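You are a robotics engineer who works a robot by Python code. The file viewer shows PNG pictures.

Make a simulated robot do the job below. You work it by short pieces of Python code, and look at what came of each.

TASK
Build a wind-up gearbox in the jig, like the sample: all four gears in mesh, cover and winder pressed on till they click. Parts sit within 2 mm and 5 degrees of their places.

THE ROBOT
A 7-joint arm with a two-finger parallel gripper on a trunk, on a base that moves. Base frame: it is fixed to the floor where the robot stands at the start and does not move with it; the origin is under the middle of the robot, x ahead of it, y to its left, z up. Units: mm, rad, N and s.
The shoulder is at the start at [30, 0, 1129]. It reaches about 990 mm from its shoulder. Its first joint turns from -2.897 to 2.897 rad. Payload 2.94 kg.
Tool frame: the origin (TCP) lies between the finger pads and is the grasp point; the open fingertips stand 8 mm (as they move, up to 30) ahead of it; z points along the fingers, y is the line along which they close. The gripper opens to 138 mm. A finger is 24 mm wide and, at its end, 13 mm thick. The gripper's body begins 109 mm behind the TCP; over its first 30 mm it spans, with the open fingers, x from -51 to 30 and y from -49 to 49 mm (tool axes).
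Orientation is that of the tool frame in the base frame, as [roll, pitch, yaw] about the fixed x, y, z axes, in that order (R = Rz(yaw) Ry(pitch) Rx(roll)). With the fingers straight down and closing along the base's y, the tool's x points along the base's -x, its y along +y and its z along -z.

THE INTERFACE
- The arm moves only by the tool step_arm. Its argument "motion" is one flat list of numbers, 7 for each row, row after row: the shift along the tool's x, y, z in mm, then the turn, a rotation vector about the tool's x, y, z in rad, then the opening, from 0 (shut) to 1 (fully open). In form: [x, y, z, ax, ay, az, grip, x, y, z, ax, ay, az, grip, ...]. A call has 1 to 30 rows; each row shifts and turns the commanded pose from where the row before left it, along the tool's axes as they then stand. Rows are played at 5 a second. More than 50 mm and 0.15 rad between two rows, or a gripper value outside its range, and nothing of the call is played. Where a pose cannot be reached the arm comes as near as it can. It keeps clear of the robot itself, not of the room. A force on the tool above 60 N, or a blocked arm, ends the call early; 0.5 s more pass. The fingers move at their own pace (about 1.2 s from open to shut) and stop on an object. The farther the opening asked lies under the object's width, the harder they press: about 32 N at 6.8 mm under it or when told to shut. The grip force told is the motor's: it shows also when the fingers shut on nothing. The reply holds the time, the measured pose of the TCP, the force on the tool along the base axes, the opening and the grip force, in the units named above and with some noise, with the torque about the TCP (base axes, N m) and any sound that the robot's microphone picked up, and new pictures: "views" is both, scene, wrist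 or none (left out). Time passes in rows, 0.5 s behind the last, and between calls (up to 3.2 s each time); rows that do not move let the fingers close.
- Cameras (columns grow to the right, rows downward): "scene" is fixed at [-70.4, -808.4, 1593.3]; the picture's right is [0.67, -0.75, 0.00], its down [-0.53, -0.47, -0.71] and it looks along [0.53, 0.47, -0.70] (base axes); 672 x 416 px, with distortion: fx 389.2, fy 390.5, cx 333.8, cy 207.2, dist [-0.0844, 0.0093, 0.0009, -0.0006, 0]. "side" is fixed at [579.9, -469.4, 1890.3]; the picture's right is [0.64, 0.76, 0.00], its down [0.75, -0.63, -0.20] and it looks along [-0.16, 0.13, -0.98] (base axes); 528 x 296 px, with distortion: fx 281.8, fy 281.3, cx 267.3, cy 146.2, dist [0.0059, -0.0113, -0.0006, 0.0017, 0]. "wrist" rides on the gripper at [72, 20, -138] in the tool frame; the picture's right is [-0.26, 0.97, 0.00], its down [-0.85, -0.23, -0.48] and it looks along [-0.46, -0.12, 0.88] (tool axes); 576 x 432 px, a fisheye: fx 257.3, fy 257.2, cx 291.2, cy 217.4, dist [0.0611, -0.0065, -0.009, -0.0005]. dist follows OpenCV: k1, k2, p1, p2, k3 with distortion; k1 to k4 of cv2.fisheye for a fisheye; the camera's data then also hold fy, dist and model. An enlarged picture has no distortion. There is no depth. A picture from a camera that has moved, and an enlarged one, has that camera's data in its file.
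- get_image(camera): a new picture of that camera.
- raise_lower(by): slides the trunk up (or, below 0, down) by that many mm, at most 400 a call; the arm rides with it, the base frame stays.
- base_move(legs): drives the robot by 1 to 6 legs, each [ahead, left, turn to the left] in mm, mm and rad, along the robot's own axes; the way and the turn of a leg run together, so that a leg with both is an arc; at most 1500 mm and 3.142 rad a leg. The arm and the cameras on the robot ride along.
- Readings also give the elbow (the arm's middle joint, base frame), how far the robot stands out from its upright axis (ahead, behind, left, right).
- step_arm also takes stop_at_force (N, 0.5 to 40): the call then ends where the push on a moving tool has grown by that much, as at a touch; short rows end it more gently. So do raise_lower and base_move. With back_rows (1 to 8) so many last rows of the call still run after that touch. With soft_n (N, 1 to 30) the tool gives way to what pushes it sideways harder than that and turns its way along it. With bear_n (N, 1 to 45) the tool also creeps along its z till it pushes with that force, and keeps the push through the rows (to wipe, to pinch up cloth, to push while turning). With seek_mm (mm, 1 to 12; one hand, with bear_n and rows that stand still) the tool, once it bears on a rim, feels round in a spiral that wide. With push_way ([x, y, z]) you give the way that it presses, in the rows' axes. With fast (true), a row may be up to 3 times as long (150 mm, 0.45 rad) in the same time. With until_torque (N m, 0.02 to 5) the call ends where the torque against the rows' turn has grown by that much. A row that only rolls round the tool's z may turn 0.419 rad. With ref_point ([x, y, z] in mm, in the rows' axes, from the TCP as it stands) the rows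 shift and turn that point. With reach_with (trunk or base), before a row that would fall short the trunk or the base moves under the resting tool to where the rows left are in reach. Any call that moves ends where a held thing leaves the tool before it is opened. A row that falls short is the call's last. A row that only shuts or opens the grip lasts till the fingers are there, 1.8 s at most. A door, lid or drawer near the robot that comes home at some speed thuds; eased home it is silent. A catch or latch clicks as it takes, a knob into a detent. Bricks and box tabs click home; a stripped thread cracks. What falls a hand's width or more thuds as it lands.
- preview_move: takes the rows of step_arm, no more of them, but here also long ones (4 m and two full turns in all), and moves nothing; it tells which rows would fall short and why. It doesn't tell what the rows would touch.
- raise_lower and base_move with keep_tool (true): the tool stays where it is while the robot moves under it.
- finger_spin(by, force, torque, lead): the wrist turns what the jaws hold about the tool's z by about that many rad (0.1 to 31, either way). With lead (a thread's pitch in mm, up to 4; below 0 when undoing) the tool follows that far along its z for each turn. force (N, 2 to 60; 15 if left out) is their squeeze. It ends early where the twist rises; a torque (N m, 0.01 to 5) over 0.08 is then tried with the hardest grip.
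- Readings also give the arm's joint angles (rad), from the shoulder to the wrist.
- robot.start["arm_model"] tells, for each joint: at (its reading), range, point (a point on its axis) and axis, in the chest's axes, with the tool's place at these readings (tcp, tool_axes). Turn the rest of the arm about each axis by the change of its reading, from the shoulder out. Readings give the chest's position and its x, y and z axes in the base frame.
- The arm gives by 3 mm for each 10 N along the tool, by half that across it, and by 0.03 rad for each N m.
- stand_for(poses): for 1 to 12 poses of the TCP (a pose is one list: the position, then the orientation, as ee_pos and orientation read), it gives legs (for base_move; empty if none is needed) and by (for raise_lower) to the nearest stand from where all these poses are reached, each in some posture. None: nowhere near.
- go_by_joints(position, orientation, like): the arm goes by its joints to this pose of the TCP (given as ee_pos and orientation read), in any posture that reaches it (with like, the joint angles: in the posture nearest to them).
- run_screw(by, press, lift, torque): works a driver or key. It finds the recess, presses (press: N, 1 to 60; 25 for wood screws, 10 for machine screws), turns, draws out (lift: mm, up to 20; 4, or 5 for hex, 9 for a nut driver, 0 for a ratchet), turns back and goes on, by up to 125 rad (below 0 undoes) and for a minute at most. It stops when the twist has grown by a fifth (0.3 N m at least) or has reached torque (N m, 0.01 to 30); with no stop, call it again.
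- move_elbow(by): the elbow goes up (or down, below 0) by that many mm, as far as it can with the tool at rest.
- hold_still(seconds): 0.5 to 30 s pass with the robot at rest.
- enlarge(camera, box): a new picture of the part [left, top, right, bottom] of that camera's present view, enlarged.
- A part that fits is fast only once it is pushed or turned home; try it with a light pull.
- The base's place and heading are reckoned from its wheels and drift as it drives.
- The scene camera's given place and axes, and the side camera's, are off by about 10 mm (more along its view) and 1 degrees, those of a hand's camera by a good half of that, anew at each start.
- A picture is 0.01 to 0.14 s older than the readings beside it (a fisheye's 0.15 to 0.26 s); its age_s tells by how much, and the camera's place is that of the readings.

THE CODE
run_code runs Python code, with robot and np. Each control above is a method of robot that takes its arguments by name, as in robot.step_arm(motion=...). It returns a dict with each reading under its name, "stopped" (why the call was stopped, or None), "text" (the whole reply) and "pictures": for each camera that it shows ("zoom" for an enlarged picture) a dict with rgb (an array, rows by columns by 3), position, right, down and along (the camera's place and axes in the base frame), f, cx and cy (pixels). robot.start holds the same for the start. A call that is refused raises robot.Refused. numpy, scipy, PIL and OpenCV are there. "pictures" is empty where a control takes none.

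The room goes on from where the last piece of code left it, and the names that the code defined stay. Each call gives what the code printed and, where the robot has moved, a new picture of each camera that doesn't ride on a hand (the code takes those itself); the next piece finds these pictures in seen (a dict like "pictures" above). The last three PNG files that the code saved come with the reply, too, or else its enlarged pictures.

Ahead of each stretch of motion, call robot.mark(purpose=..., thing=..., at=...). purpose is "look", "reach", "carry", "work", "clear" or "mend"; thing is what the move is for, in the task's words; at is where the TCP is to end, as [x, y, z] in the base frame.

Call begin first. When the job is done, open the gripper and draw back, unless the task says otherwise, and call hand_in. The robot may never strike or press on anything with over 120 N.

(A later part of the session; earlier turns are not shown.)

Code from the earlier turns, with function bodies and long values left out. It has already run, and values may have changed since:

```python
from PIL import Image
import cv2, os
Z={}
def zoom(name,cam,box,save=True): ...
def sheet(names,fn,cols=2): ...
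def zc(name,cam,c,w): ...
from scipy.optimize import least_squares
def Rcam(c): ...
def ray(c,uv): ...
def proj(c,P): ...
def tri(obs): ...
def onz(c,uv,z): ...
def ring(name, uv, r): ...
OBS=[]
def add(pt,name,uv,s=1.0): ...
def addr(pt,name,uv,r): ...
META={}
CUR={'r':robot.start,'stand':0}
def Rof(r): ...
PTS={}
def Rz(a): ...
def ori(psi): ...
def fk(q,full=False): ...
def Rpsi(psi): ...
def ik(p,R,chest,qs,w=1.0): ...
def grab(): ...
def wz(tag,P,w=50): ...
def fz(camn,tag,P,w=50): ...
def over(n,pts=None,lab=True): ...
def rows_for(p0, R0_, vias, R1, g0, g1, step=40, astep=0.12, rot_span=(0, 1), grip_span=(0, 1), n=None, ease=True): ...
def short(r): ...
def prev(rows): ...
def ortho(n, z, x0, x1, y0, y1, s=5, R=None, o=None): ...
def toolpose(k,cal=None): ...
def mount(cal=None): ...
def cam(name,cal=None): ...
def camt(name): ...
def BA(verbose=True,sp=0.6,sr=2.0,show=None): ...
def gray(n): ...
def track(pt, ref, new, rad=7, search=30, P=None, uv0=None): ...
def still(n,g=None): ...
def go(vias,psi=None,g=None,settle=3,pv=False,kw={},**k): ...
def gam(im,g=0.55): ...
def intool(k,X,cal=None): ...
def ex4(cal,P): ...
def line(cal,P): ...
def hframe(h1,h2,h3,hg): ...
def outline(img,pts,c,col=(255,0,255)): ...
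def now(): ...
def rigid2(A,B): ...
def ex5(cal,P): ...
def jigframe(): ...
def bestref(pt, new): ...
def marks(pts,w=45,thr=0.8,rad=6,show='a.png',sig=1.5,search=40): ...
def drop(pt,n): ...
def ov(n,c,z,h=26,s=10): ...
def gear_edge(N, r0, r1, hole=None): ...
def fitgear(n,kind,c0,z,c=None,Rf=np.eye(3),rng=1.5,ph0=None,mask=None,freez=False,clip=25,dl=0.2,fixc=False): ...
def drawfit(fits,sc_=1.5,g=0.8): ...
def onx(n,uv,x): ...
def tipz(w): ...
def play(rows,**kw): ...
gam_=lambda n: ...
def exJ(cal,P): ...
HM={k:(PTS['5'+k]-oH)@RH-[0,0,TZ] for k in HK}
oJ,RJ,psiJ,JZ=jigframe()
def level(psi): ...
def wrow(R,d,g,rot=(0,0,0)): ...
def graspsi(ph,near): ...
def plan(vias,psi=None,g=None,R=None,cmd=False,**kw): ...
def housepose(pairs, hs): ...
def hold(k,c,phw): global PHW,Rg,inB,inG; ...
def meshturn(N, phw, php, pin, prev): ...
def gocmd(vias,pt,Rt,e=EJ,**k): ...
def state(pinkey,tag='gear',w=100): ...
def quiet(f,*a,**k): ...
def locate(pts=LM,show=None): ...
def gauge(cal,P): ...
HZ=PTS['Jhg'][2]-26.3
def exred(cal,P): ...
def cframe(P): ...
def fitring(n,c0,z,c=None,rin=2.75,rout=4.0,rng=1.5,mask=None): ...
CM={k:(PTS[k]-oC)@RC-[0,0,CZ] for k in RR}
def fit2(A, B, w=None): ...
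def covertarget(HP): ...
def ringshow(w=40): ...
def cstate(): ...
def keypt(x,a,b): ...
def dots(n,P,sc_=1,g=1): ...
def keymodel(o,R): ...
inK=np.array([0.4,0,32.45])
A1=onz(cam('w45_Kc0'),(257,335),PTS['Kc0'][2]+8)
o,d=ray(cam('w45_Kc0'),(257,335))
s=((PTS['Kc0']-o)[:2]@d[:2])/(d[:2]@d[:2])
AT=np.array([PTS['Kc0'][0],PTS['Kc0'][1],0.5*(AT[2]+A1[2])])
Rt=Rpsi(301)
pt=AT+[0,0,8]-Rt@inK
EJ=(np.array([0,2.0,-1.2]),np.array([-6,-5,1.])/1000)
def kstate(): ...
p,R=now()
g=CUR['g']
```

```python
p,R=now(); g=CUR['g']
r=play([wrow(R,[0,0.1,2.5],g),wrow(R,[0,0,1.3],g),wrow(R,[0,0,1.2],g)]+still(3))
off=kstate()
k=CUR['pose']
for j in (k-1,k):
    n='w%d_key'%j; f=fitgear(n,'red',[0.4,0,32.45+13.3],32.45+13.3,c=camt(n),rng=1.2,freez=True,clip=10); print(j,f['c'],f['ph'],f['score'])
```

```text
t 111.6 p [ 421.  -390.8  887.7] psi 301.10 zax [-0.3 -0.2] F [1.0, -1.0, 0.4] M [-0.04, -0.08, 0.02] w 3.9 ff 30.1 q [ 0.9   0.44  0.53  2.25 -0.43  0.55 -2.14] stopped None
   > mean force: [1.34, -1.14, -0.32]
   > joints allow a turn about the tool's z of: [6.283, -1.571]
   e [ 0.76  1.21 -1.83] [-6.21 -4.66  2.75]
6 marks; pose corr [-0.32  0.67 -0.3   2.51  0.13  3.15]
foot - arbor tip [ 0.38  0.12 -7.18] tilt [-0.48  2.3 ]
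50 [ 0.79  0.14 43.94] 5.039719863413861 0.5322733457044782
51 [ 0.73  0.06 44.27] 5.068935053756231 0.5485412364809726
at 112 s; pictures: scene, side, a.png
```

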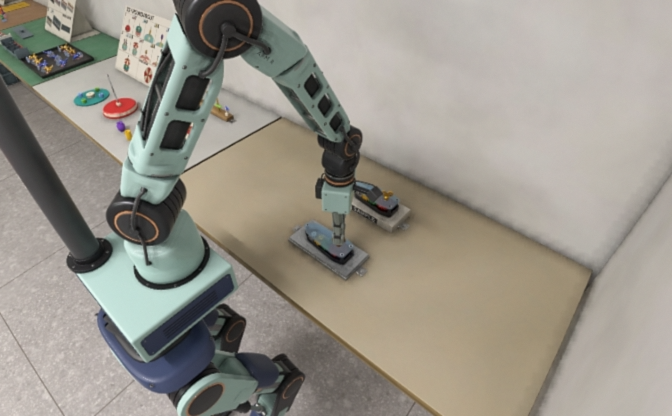

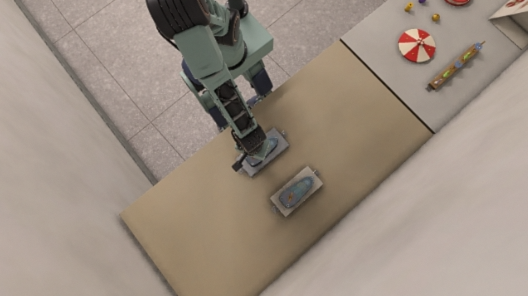

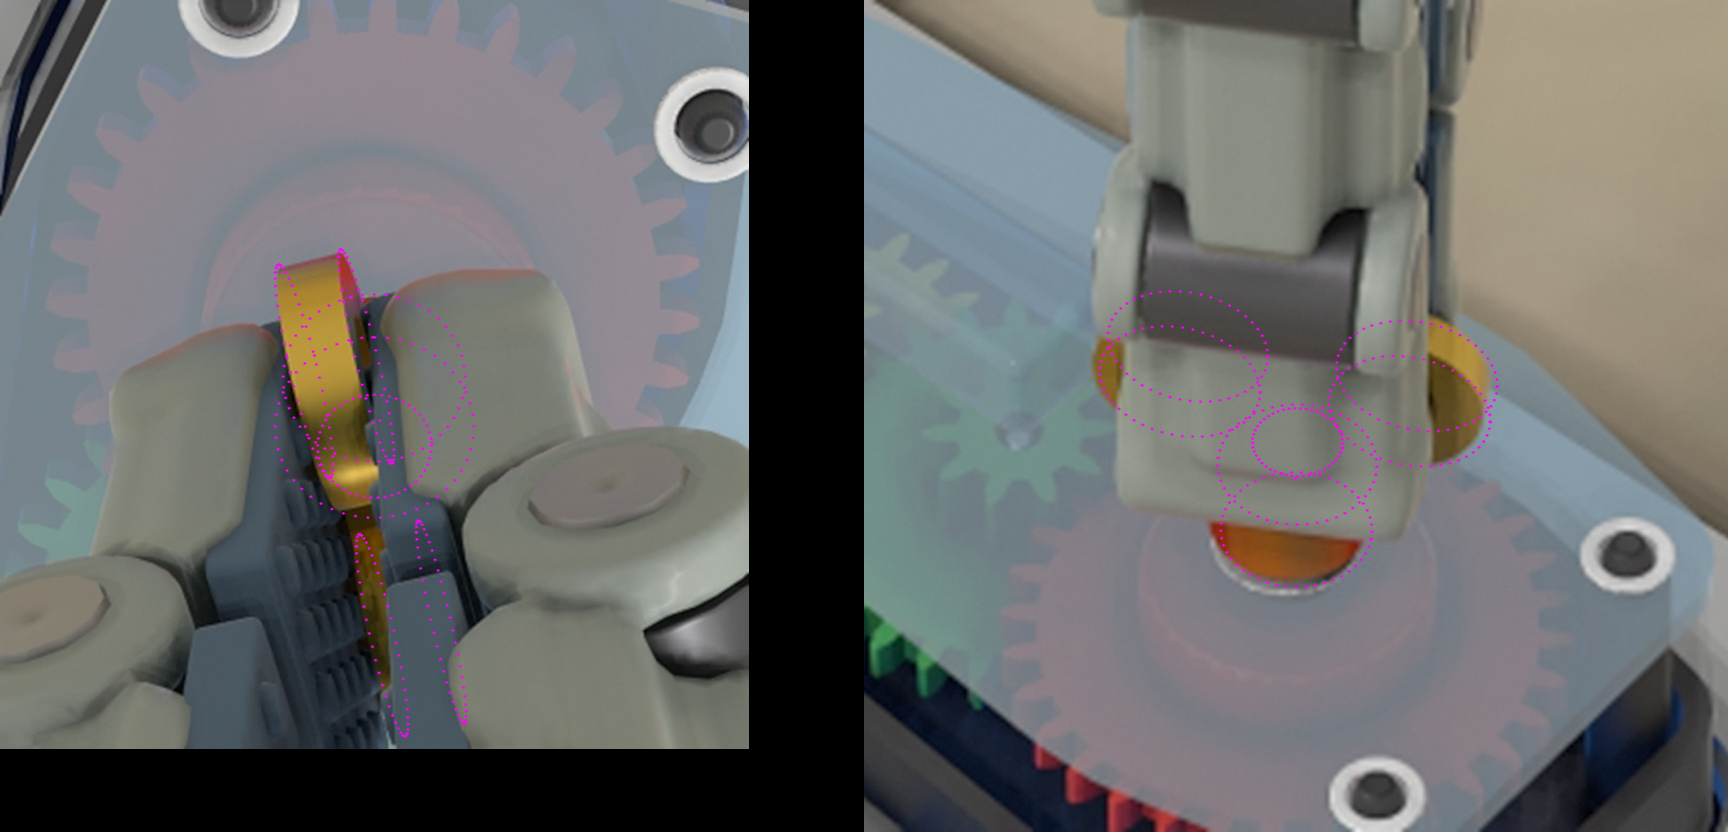

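```python
p,R=now(); g=CUR['g']
play([wrow(R,[0,0,-0.9],g),wrow(R,[0,0,-0.8],g)]+still(1))
end=[370,-330,985]
robot.mark(purpose='clear',thing='winder',at=end)
play([[0,0,0,0,0,0,0.14],[0,0,0,0,0,0,0.14],[0,0,-6,0,0,0,0.16],[0,0,-12,0,0,0,0.2],[0,0,-18,0,0,0,0.26]])
go([[p[0]-5,p[1]+5,965],end],g=0.8,cmd=True,step=30,settle=4)
grab(); k=CUR['pose']
n=fz('scene','box',oJ+[0,5,HZ+30],80);n2=fz('side','box',oJ+[0,5,HZ+15],70);n3=fz('scene','smp',[620,-350,865],80); n4=wz('box',oJ+[0,5,HZ+30],140)
sheet([gam(Z[q]['rgb'],.7) for q in (n,n3,n2,n4)],'a.png');print(n,n2,n3,n4)
```

```text
t 112.3 p [ 421.6 -389.8  887.1] psi 301.10 zax [-0.3 -0.2] F [1.9, -0.6, -0.5] M [-0.07, -0.1, -0.02] w 3.9 ff 30.1 q [ 0.89  0.45  0.53  2.25 -0.43  0.55 -2.14] stopped None
   > joints allow a turn about the tool's z of: [6.283, -1.571]
   e [ 1.37  2.2  -0.73] [-6.21 -4.66  2.75]
t 114.2 p [ 420.2 -390.3  922.2] psi 301.16 zax [ 1.  -0.5] F [0.8, 0.1, 0.4] M [-0.02, 0.0, -0.04] w 35.7 ff 0.0 q [ 0.96  0.36  0.6   2.23 -0.34  0.64 -2.22] stopped None
   > joints allow a turn about the tool's z of: [6.283, -1.396]
   e [-0.21  1.92 -1.63] [-6.54 -6.03  3.74]
t 116.2 p [ 368.8 -328.   982.7] psi 301.10 zax [0.3 2.5] F [0.1, 0.2, -0.3] M [0.01, 0.02, 0.0] w 110.1 ff 0.0 q [ 1.04  0.01  0.73  2.39 -0.    0.74 -2.41] stopped None
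   > mean force: [-0.39, 0.21, 0.24]
   > joints allow a turn about the tool's z of: [5.411, -0.524]
   e [-1.2  2.  -2.3] [-3.46 -5.34  2.74]
sc54_box sd54_box sc54_smp w54_box
at 116 s; pictures: scene, side, a.png
```

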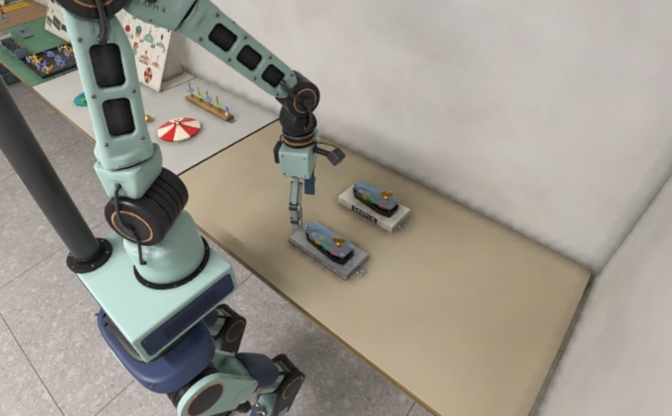

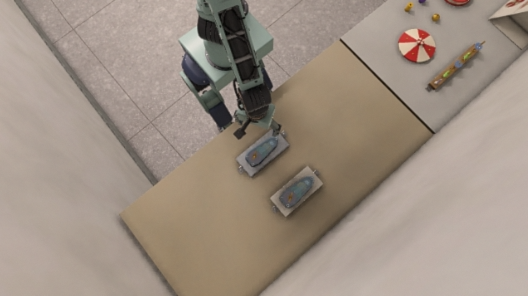

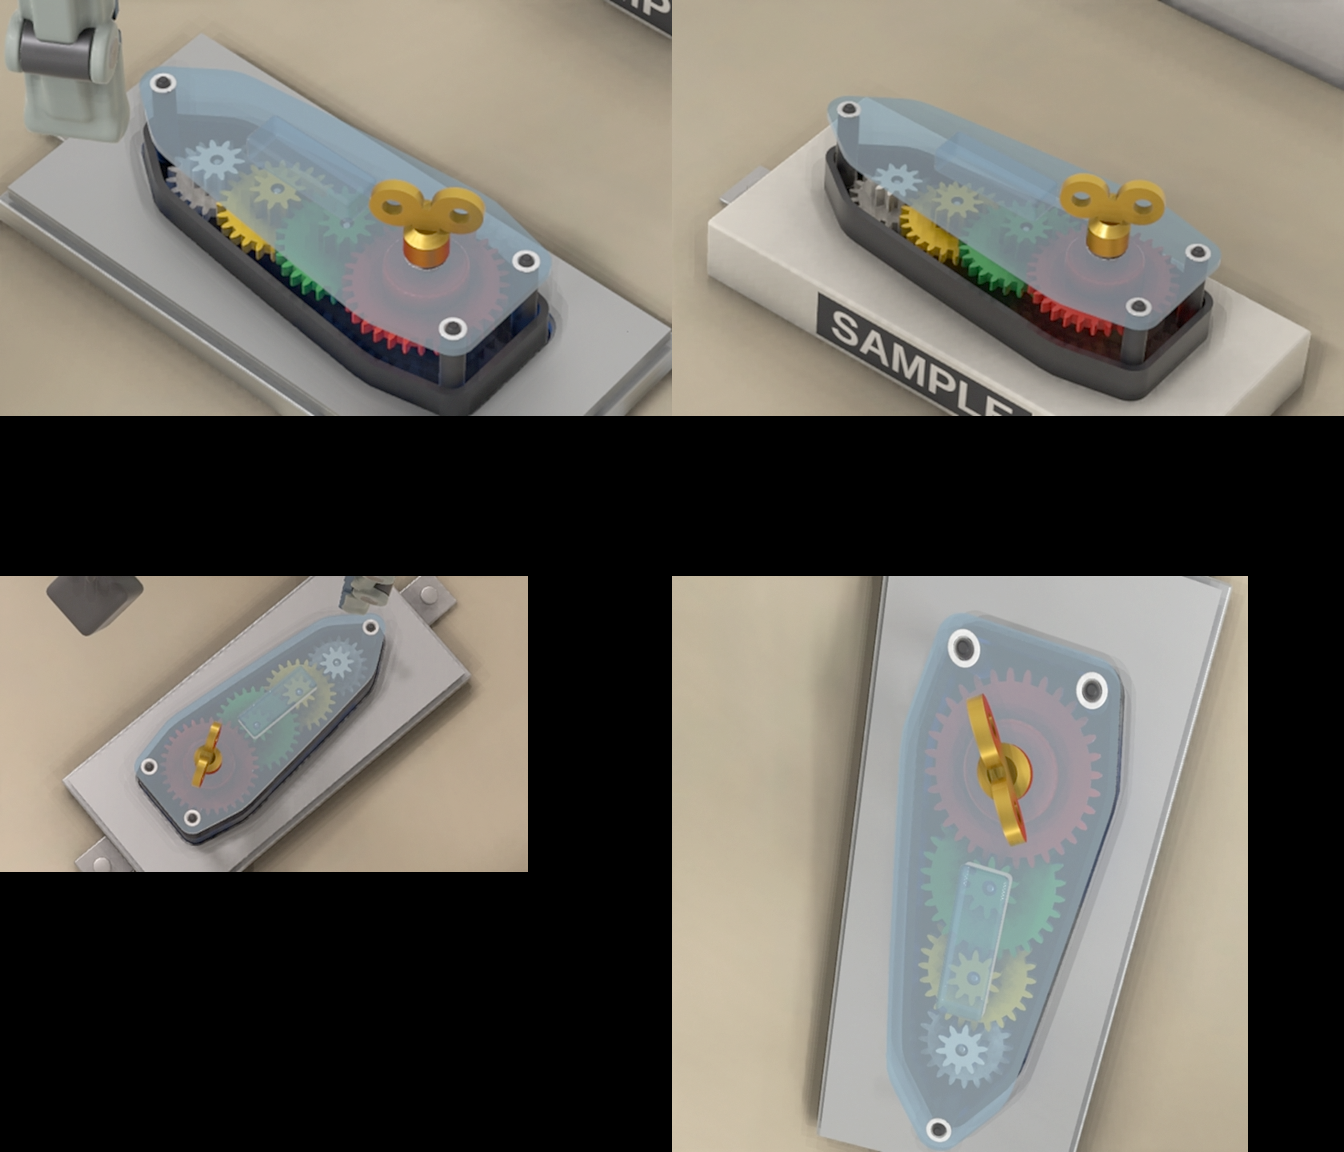

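```python
OBS[:]=[o for o in OBS if not(o[0].startswith('K') and META[o[1]][0]=='wrist' and META[o[1]][2]>=49)]
locate(pts=('jA','pnA','pfA','s1','s2','s3','sA'))
F={}
for q in ['c1','c2','c3']:
    ob=[]
    for n in ['sc54_box','sd54_box','w54_box']:
        f=fitring(n,PTS['K'+q],PTS['K'+q][2],rng=2); ob.append((cam(n),f['uvc']))
    F[q],e=tri(ob); print(q,F[q],e,'over housing floor level',F[q][2]-HZ)
o,Rb,a,_=fit2([CM[q] for q in F],[F[q] for q in F]); oJ,RJ,psiJ,JZ=jigframe(); print('box against pocket',o+Rb@[0.55,0,0]-oJ,a-psiJ)
zr=np.mean([F[q][2] for q in F]); zs=PTS['s1'][2]
sam={'hw':[('w0_smpB',(209,368)),('sd_smpB',(209,187)),('sc_sample2',(353,181)),('w2_smpB',(98,315))],'hy':[('w0_smpB',(125,399)),('sd_smpB',(166,225)),('sc_sample2',(456,217)),('w1_smpB',(60,240))],'hg':[('w0_smpA',(514,362)),('sd_smpA',(380,49)),('sc_sample2',(575,262)),('w1_smpA',(556,227))]}
for h in ['hw','hy','hg']:
    ds=tri([(cam(n),uv) for n,uv in sam[h]])[0][2]-zs; c0=o+Rb@[HM[h][0]+.55,0,0]
    ob=[(cam(n),fitgear(n,'p',c0,zr+ds,rng=0.9,dl=.35,clip=10)['uvc']) for n in ['sc54_box','w54_box']]; P,e=tri(ob); print(h,'top under cover: built',round(P[2]-zr,2),'sample',round(ds,2),e)
c0=o+Rb@CM['c0']; ob=[(cam(n),fitgear(n,'red',c0,zr-13,rng=0.9,dl=.35,clip=10)['uvc']) for n in ['sc54_box','w54_box']]; P,e=tri(ob)
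cs=np.array([621.1,-388.8,0]); ob=[(cam(n),fitgear(n,'red',cs,zs-13,rng=0.9,dl=.35,clip=10)['uvc']) for n in ['sc54_smp','sd_smpA','w0_smpA']]; Ps,es=tri(ob); print('red wheel: built',P[2]-zr,e,'sample',Ps[2]-zs,es)
for nm,n,c,uvs,z in [('built','sc54_box',c0,[(392,206),(460,213)],zr),('sample','sc54_smp',Ps,[(1080-672,200),(1142-672,204)],zs)]:
    s=least_squares(lambda x:np.concatenate([proj(cam(n),keypt(np.r_[c[0],c[1],x[0],x[1],10,2],a,-1))[0]-uv for a,uv in zip((1,-1),uvs)]),[z+20,2.1]); print(nm,'winder holes over cover',s.x[0]-z,np.degrees(s.x[1]))
n=wz('mesh',o+Rb@[10,0,0]+[0,0,zr-15],95); im=Z[n]['rgb'].astype(float); im=np.clip((im-im.mean((0,1)))*2.5+128,0,255).astype(np.uint8)
Image.fromarray(cv2.resize(im,None,fx=1.7,fy=1.7,interpolation=cv2.INTER_CUBIC)).save('a.png')
```

```text
6 marks; pose corr [-0.01  0.09  0.03  1.15 -0.83 -1.45]
c1 [ 420.18 -282.84  854.02] [0.12, 0.04, 0.15] over housing floor level 36.63858913907552
c2 [ 404.18 -414.89  853.84] [0.02, 0.1, 0.11] over housing floor level 36.45892869237582
c3 [ 438.15 -414.64  853.95] [0.02, 0.08, 0.09] over housing floor level 36.566618202728364
box against pocket [-0.52  1.24  0.  ] -0.03738175786281772
hw top under cover: built -20.12 sample -20.0 [0.07, 0.07]
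hy top under cover: built -14.7 sample -14.96 [0.07, 0.07]
hg top under cover: built -9.78 sample -10.3 [0.06, 0.06]
red wheel: built -12.921545717293839 [0.0, 0.0] sample -12.85809786480047 [0.07, 0.05, 0.03]
built winder holes over cover 21.514135104518573 123.39153505099368
sample winder holes over cover 20.843092146075378 124.74048430009155
at 116 s; pictures: a.png
```

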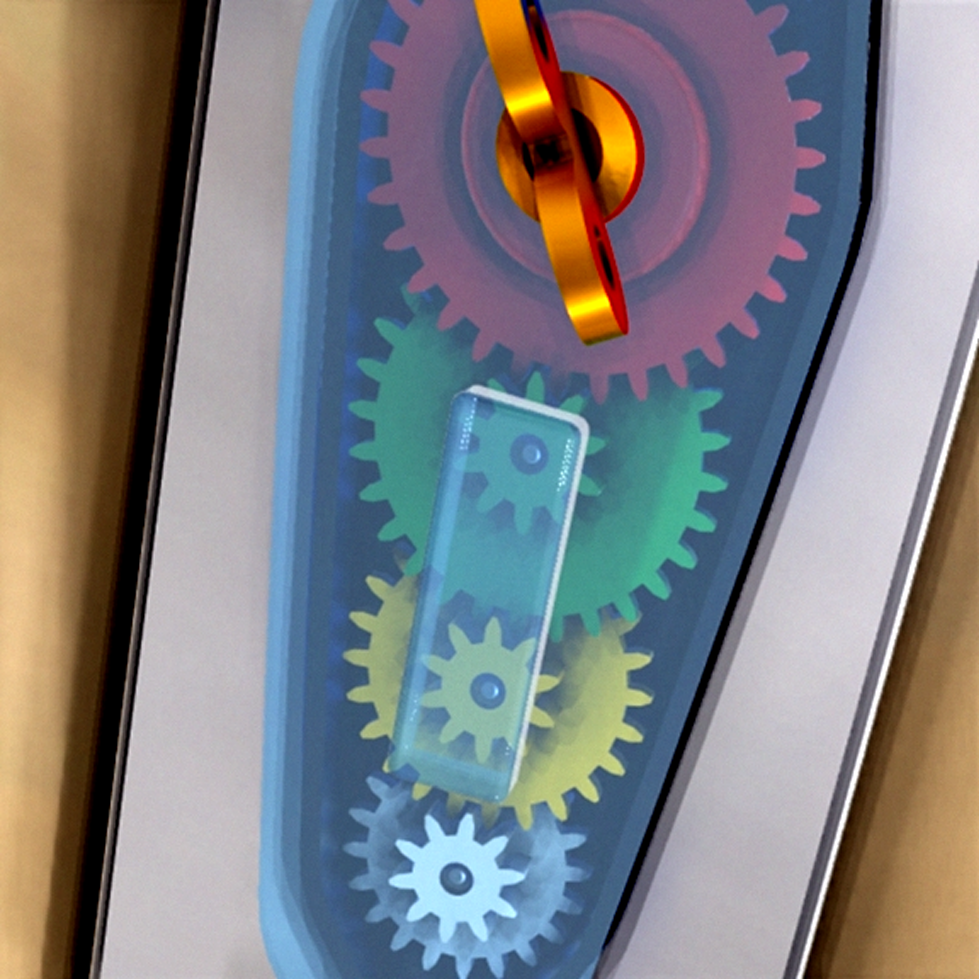

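Request:
hand_in()

```text
Handed in.
```

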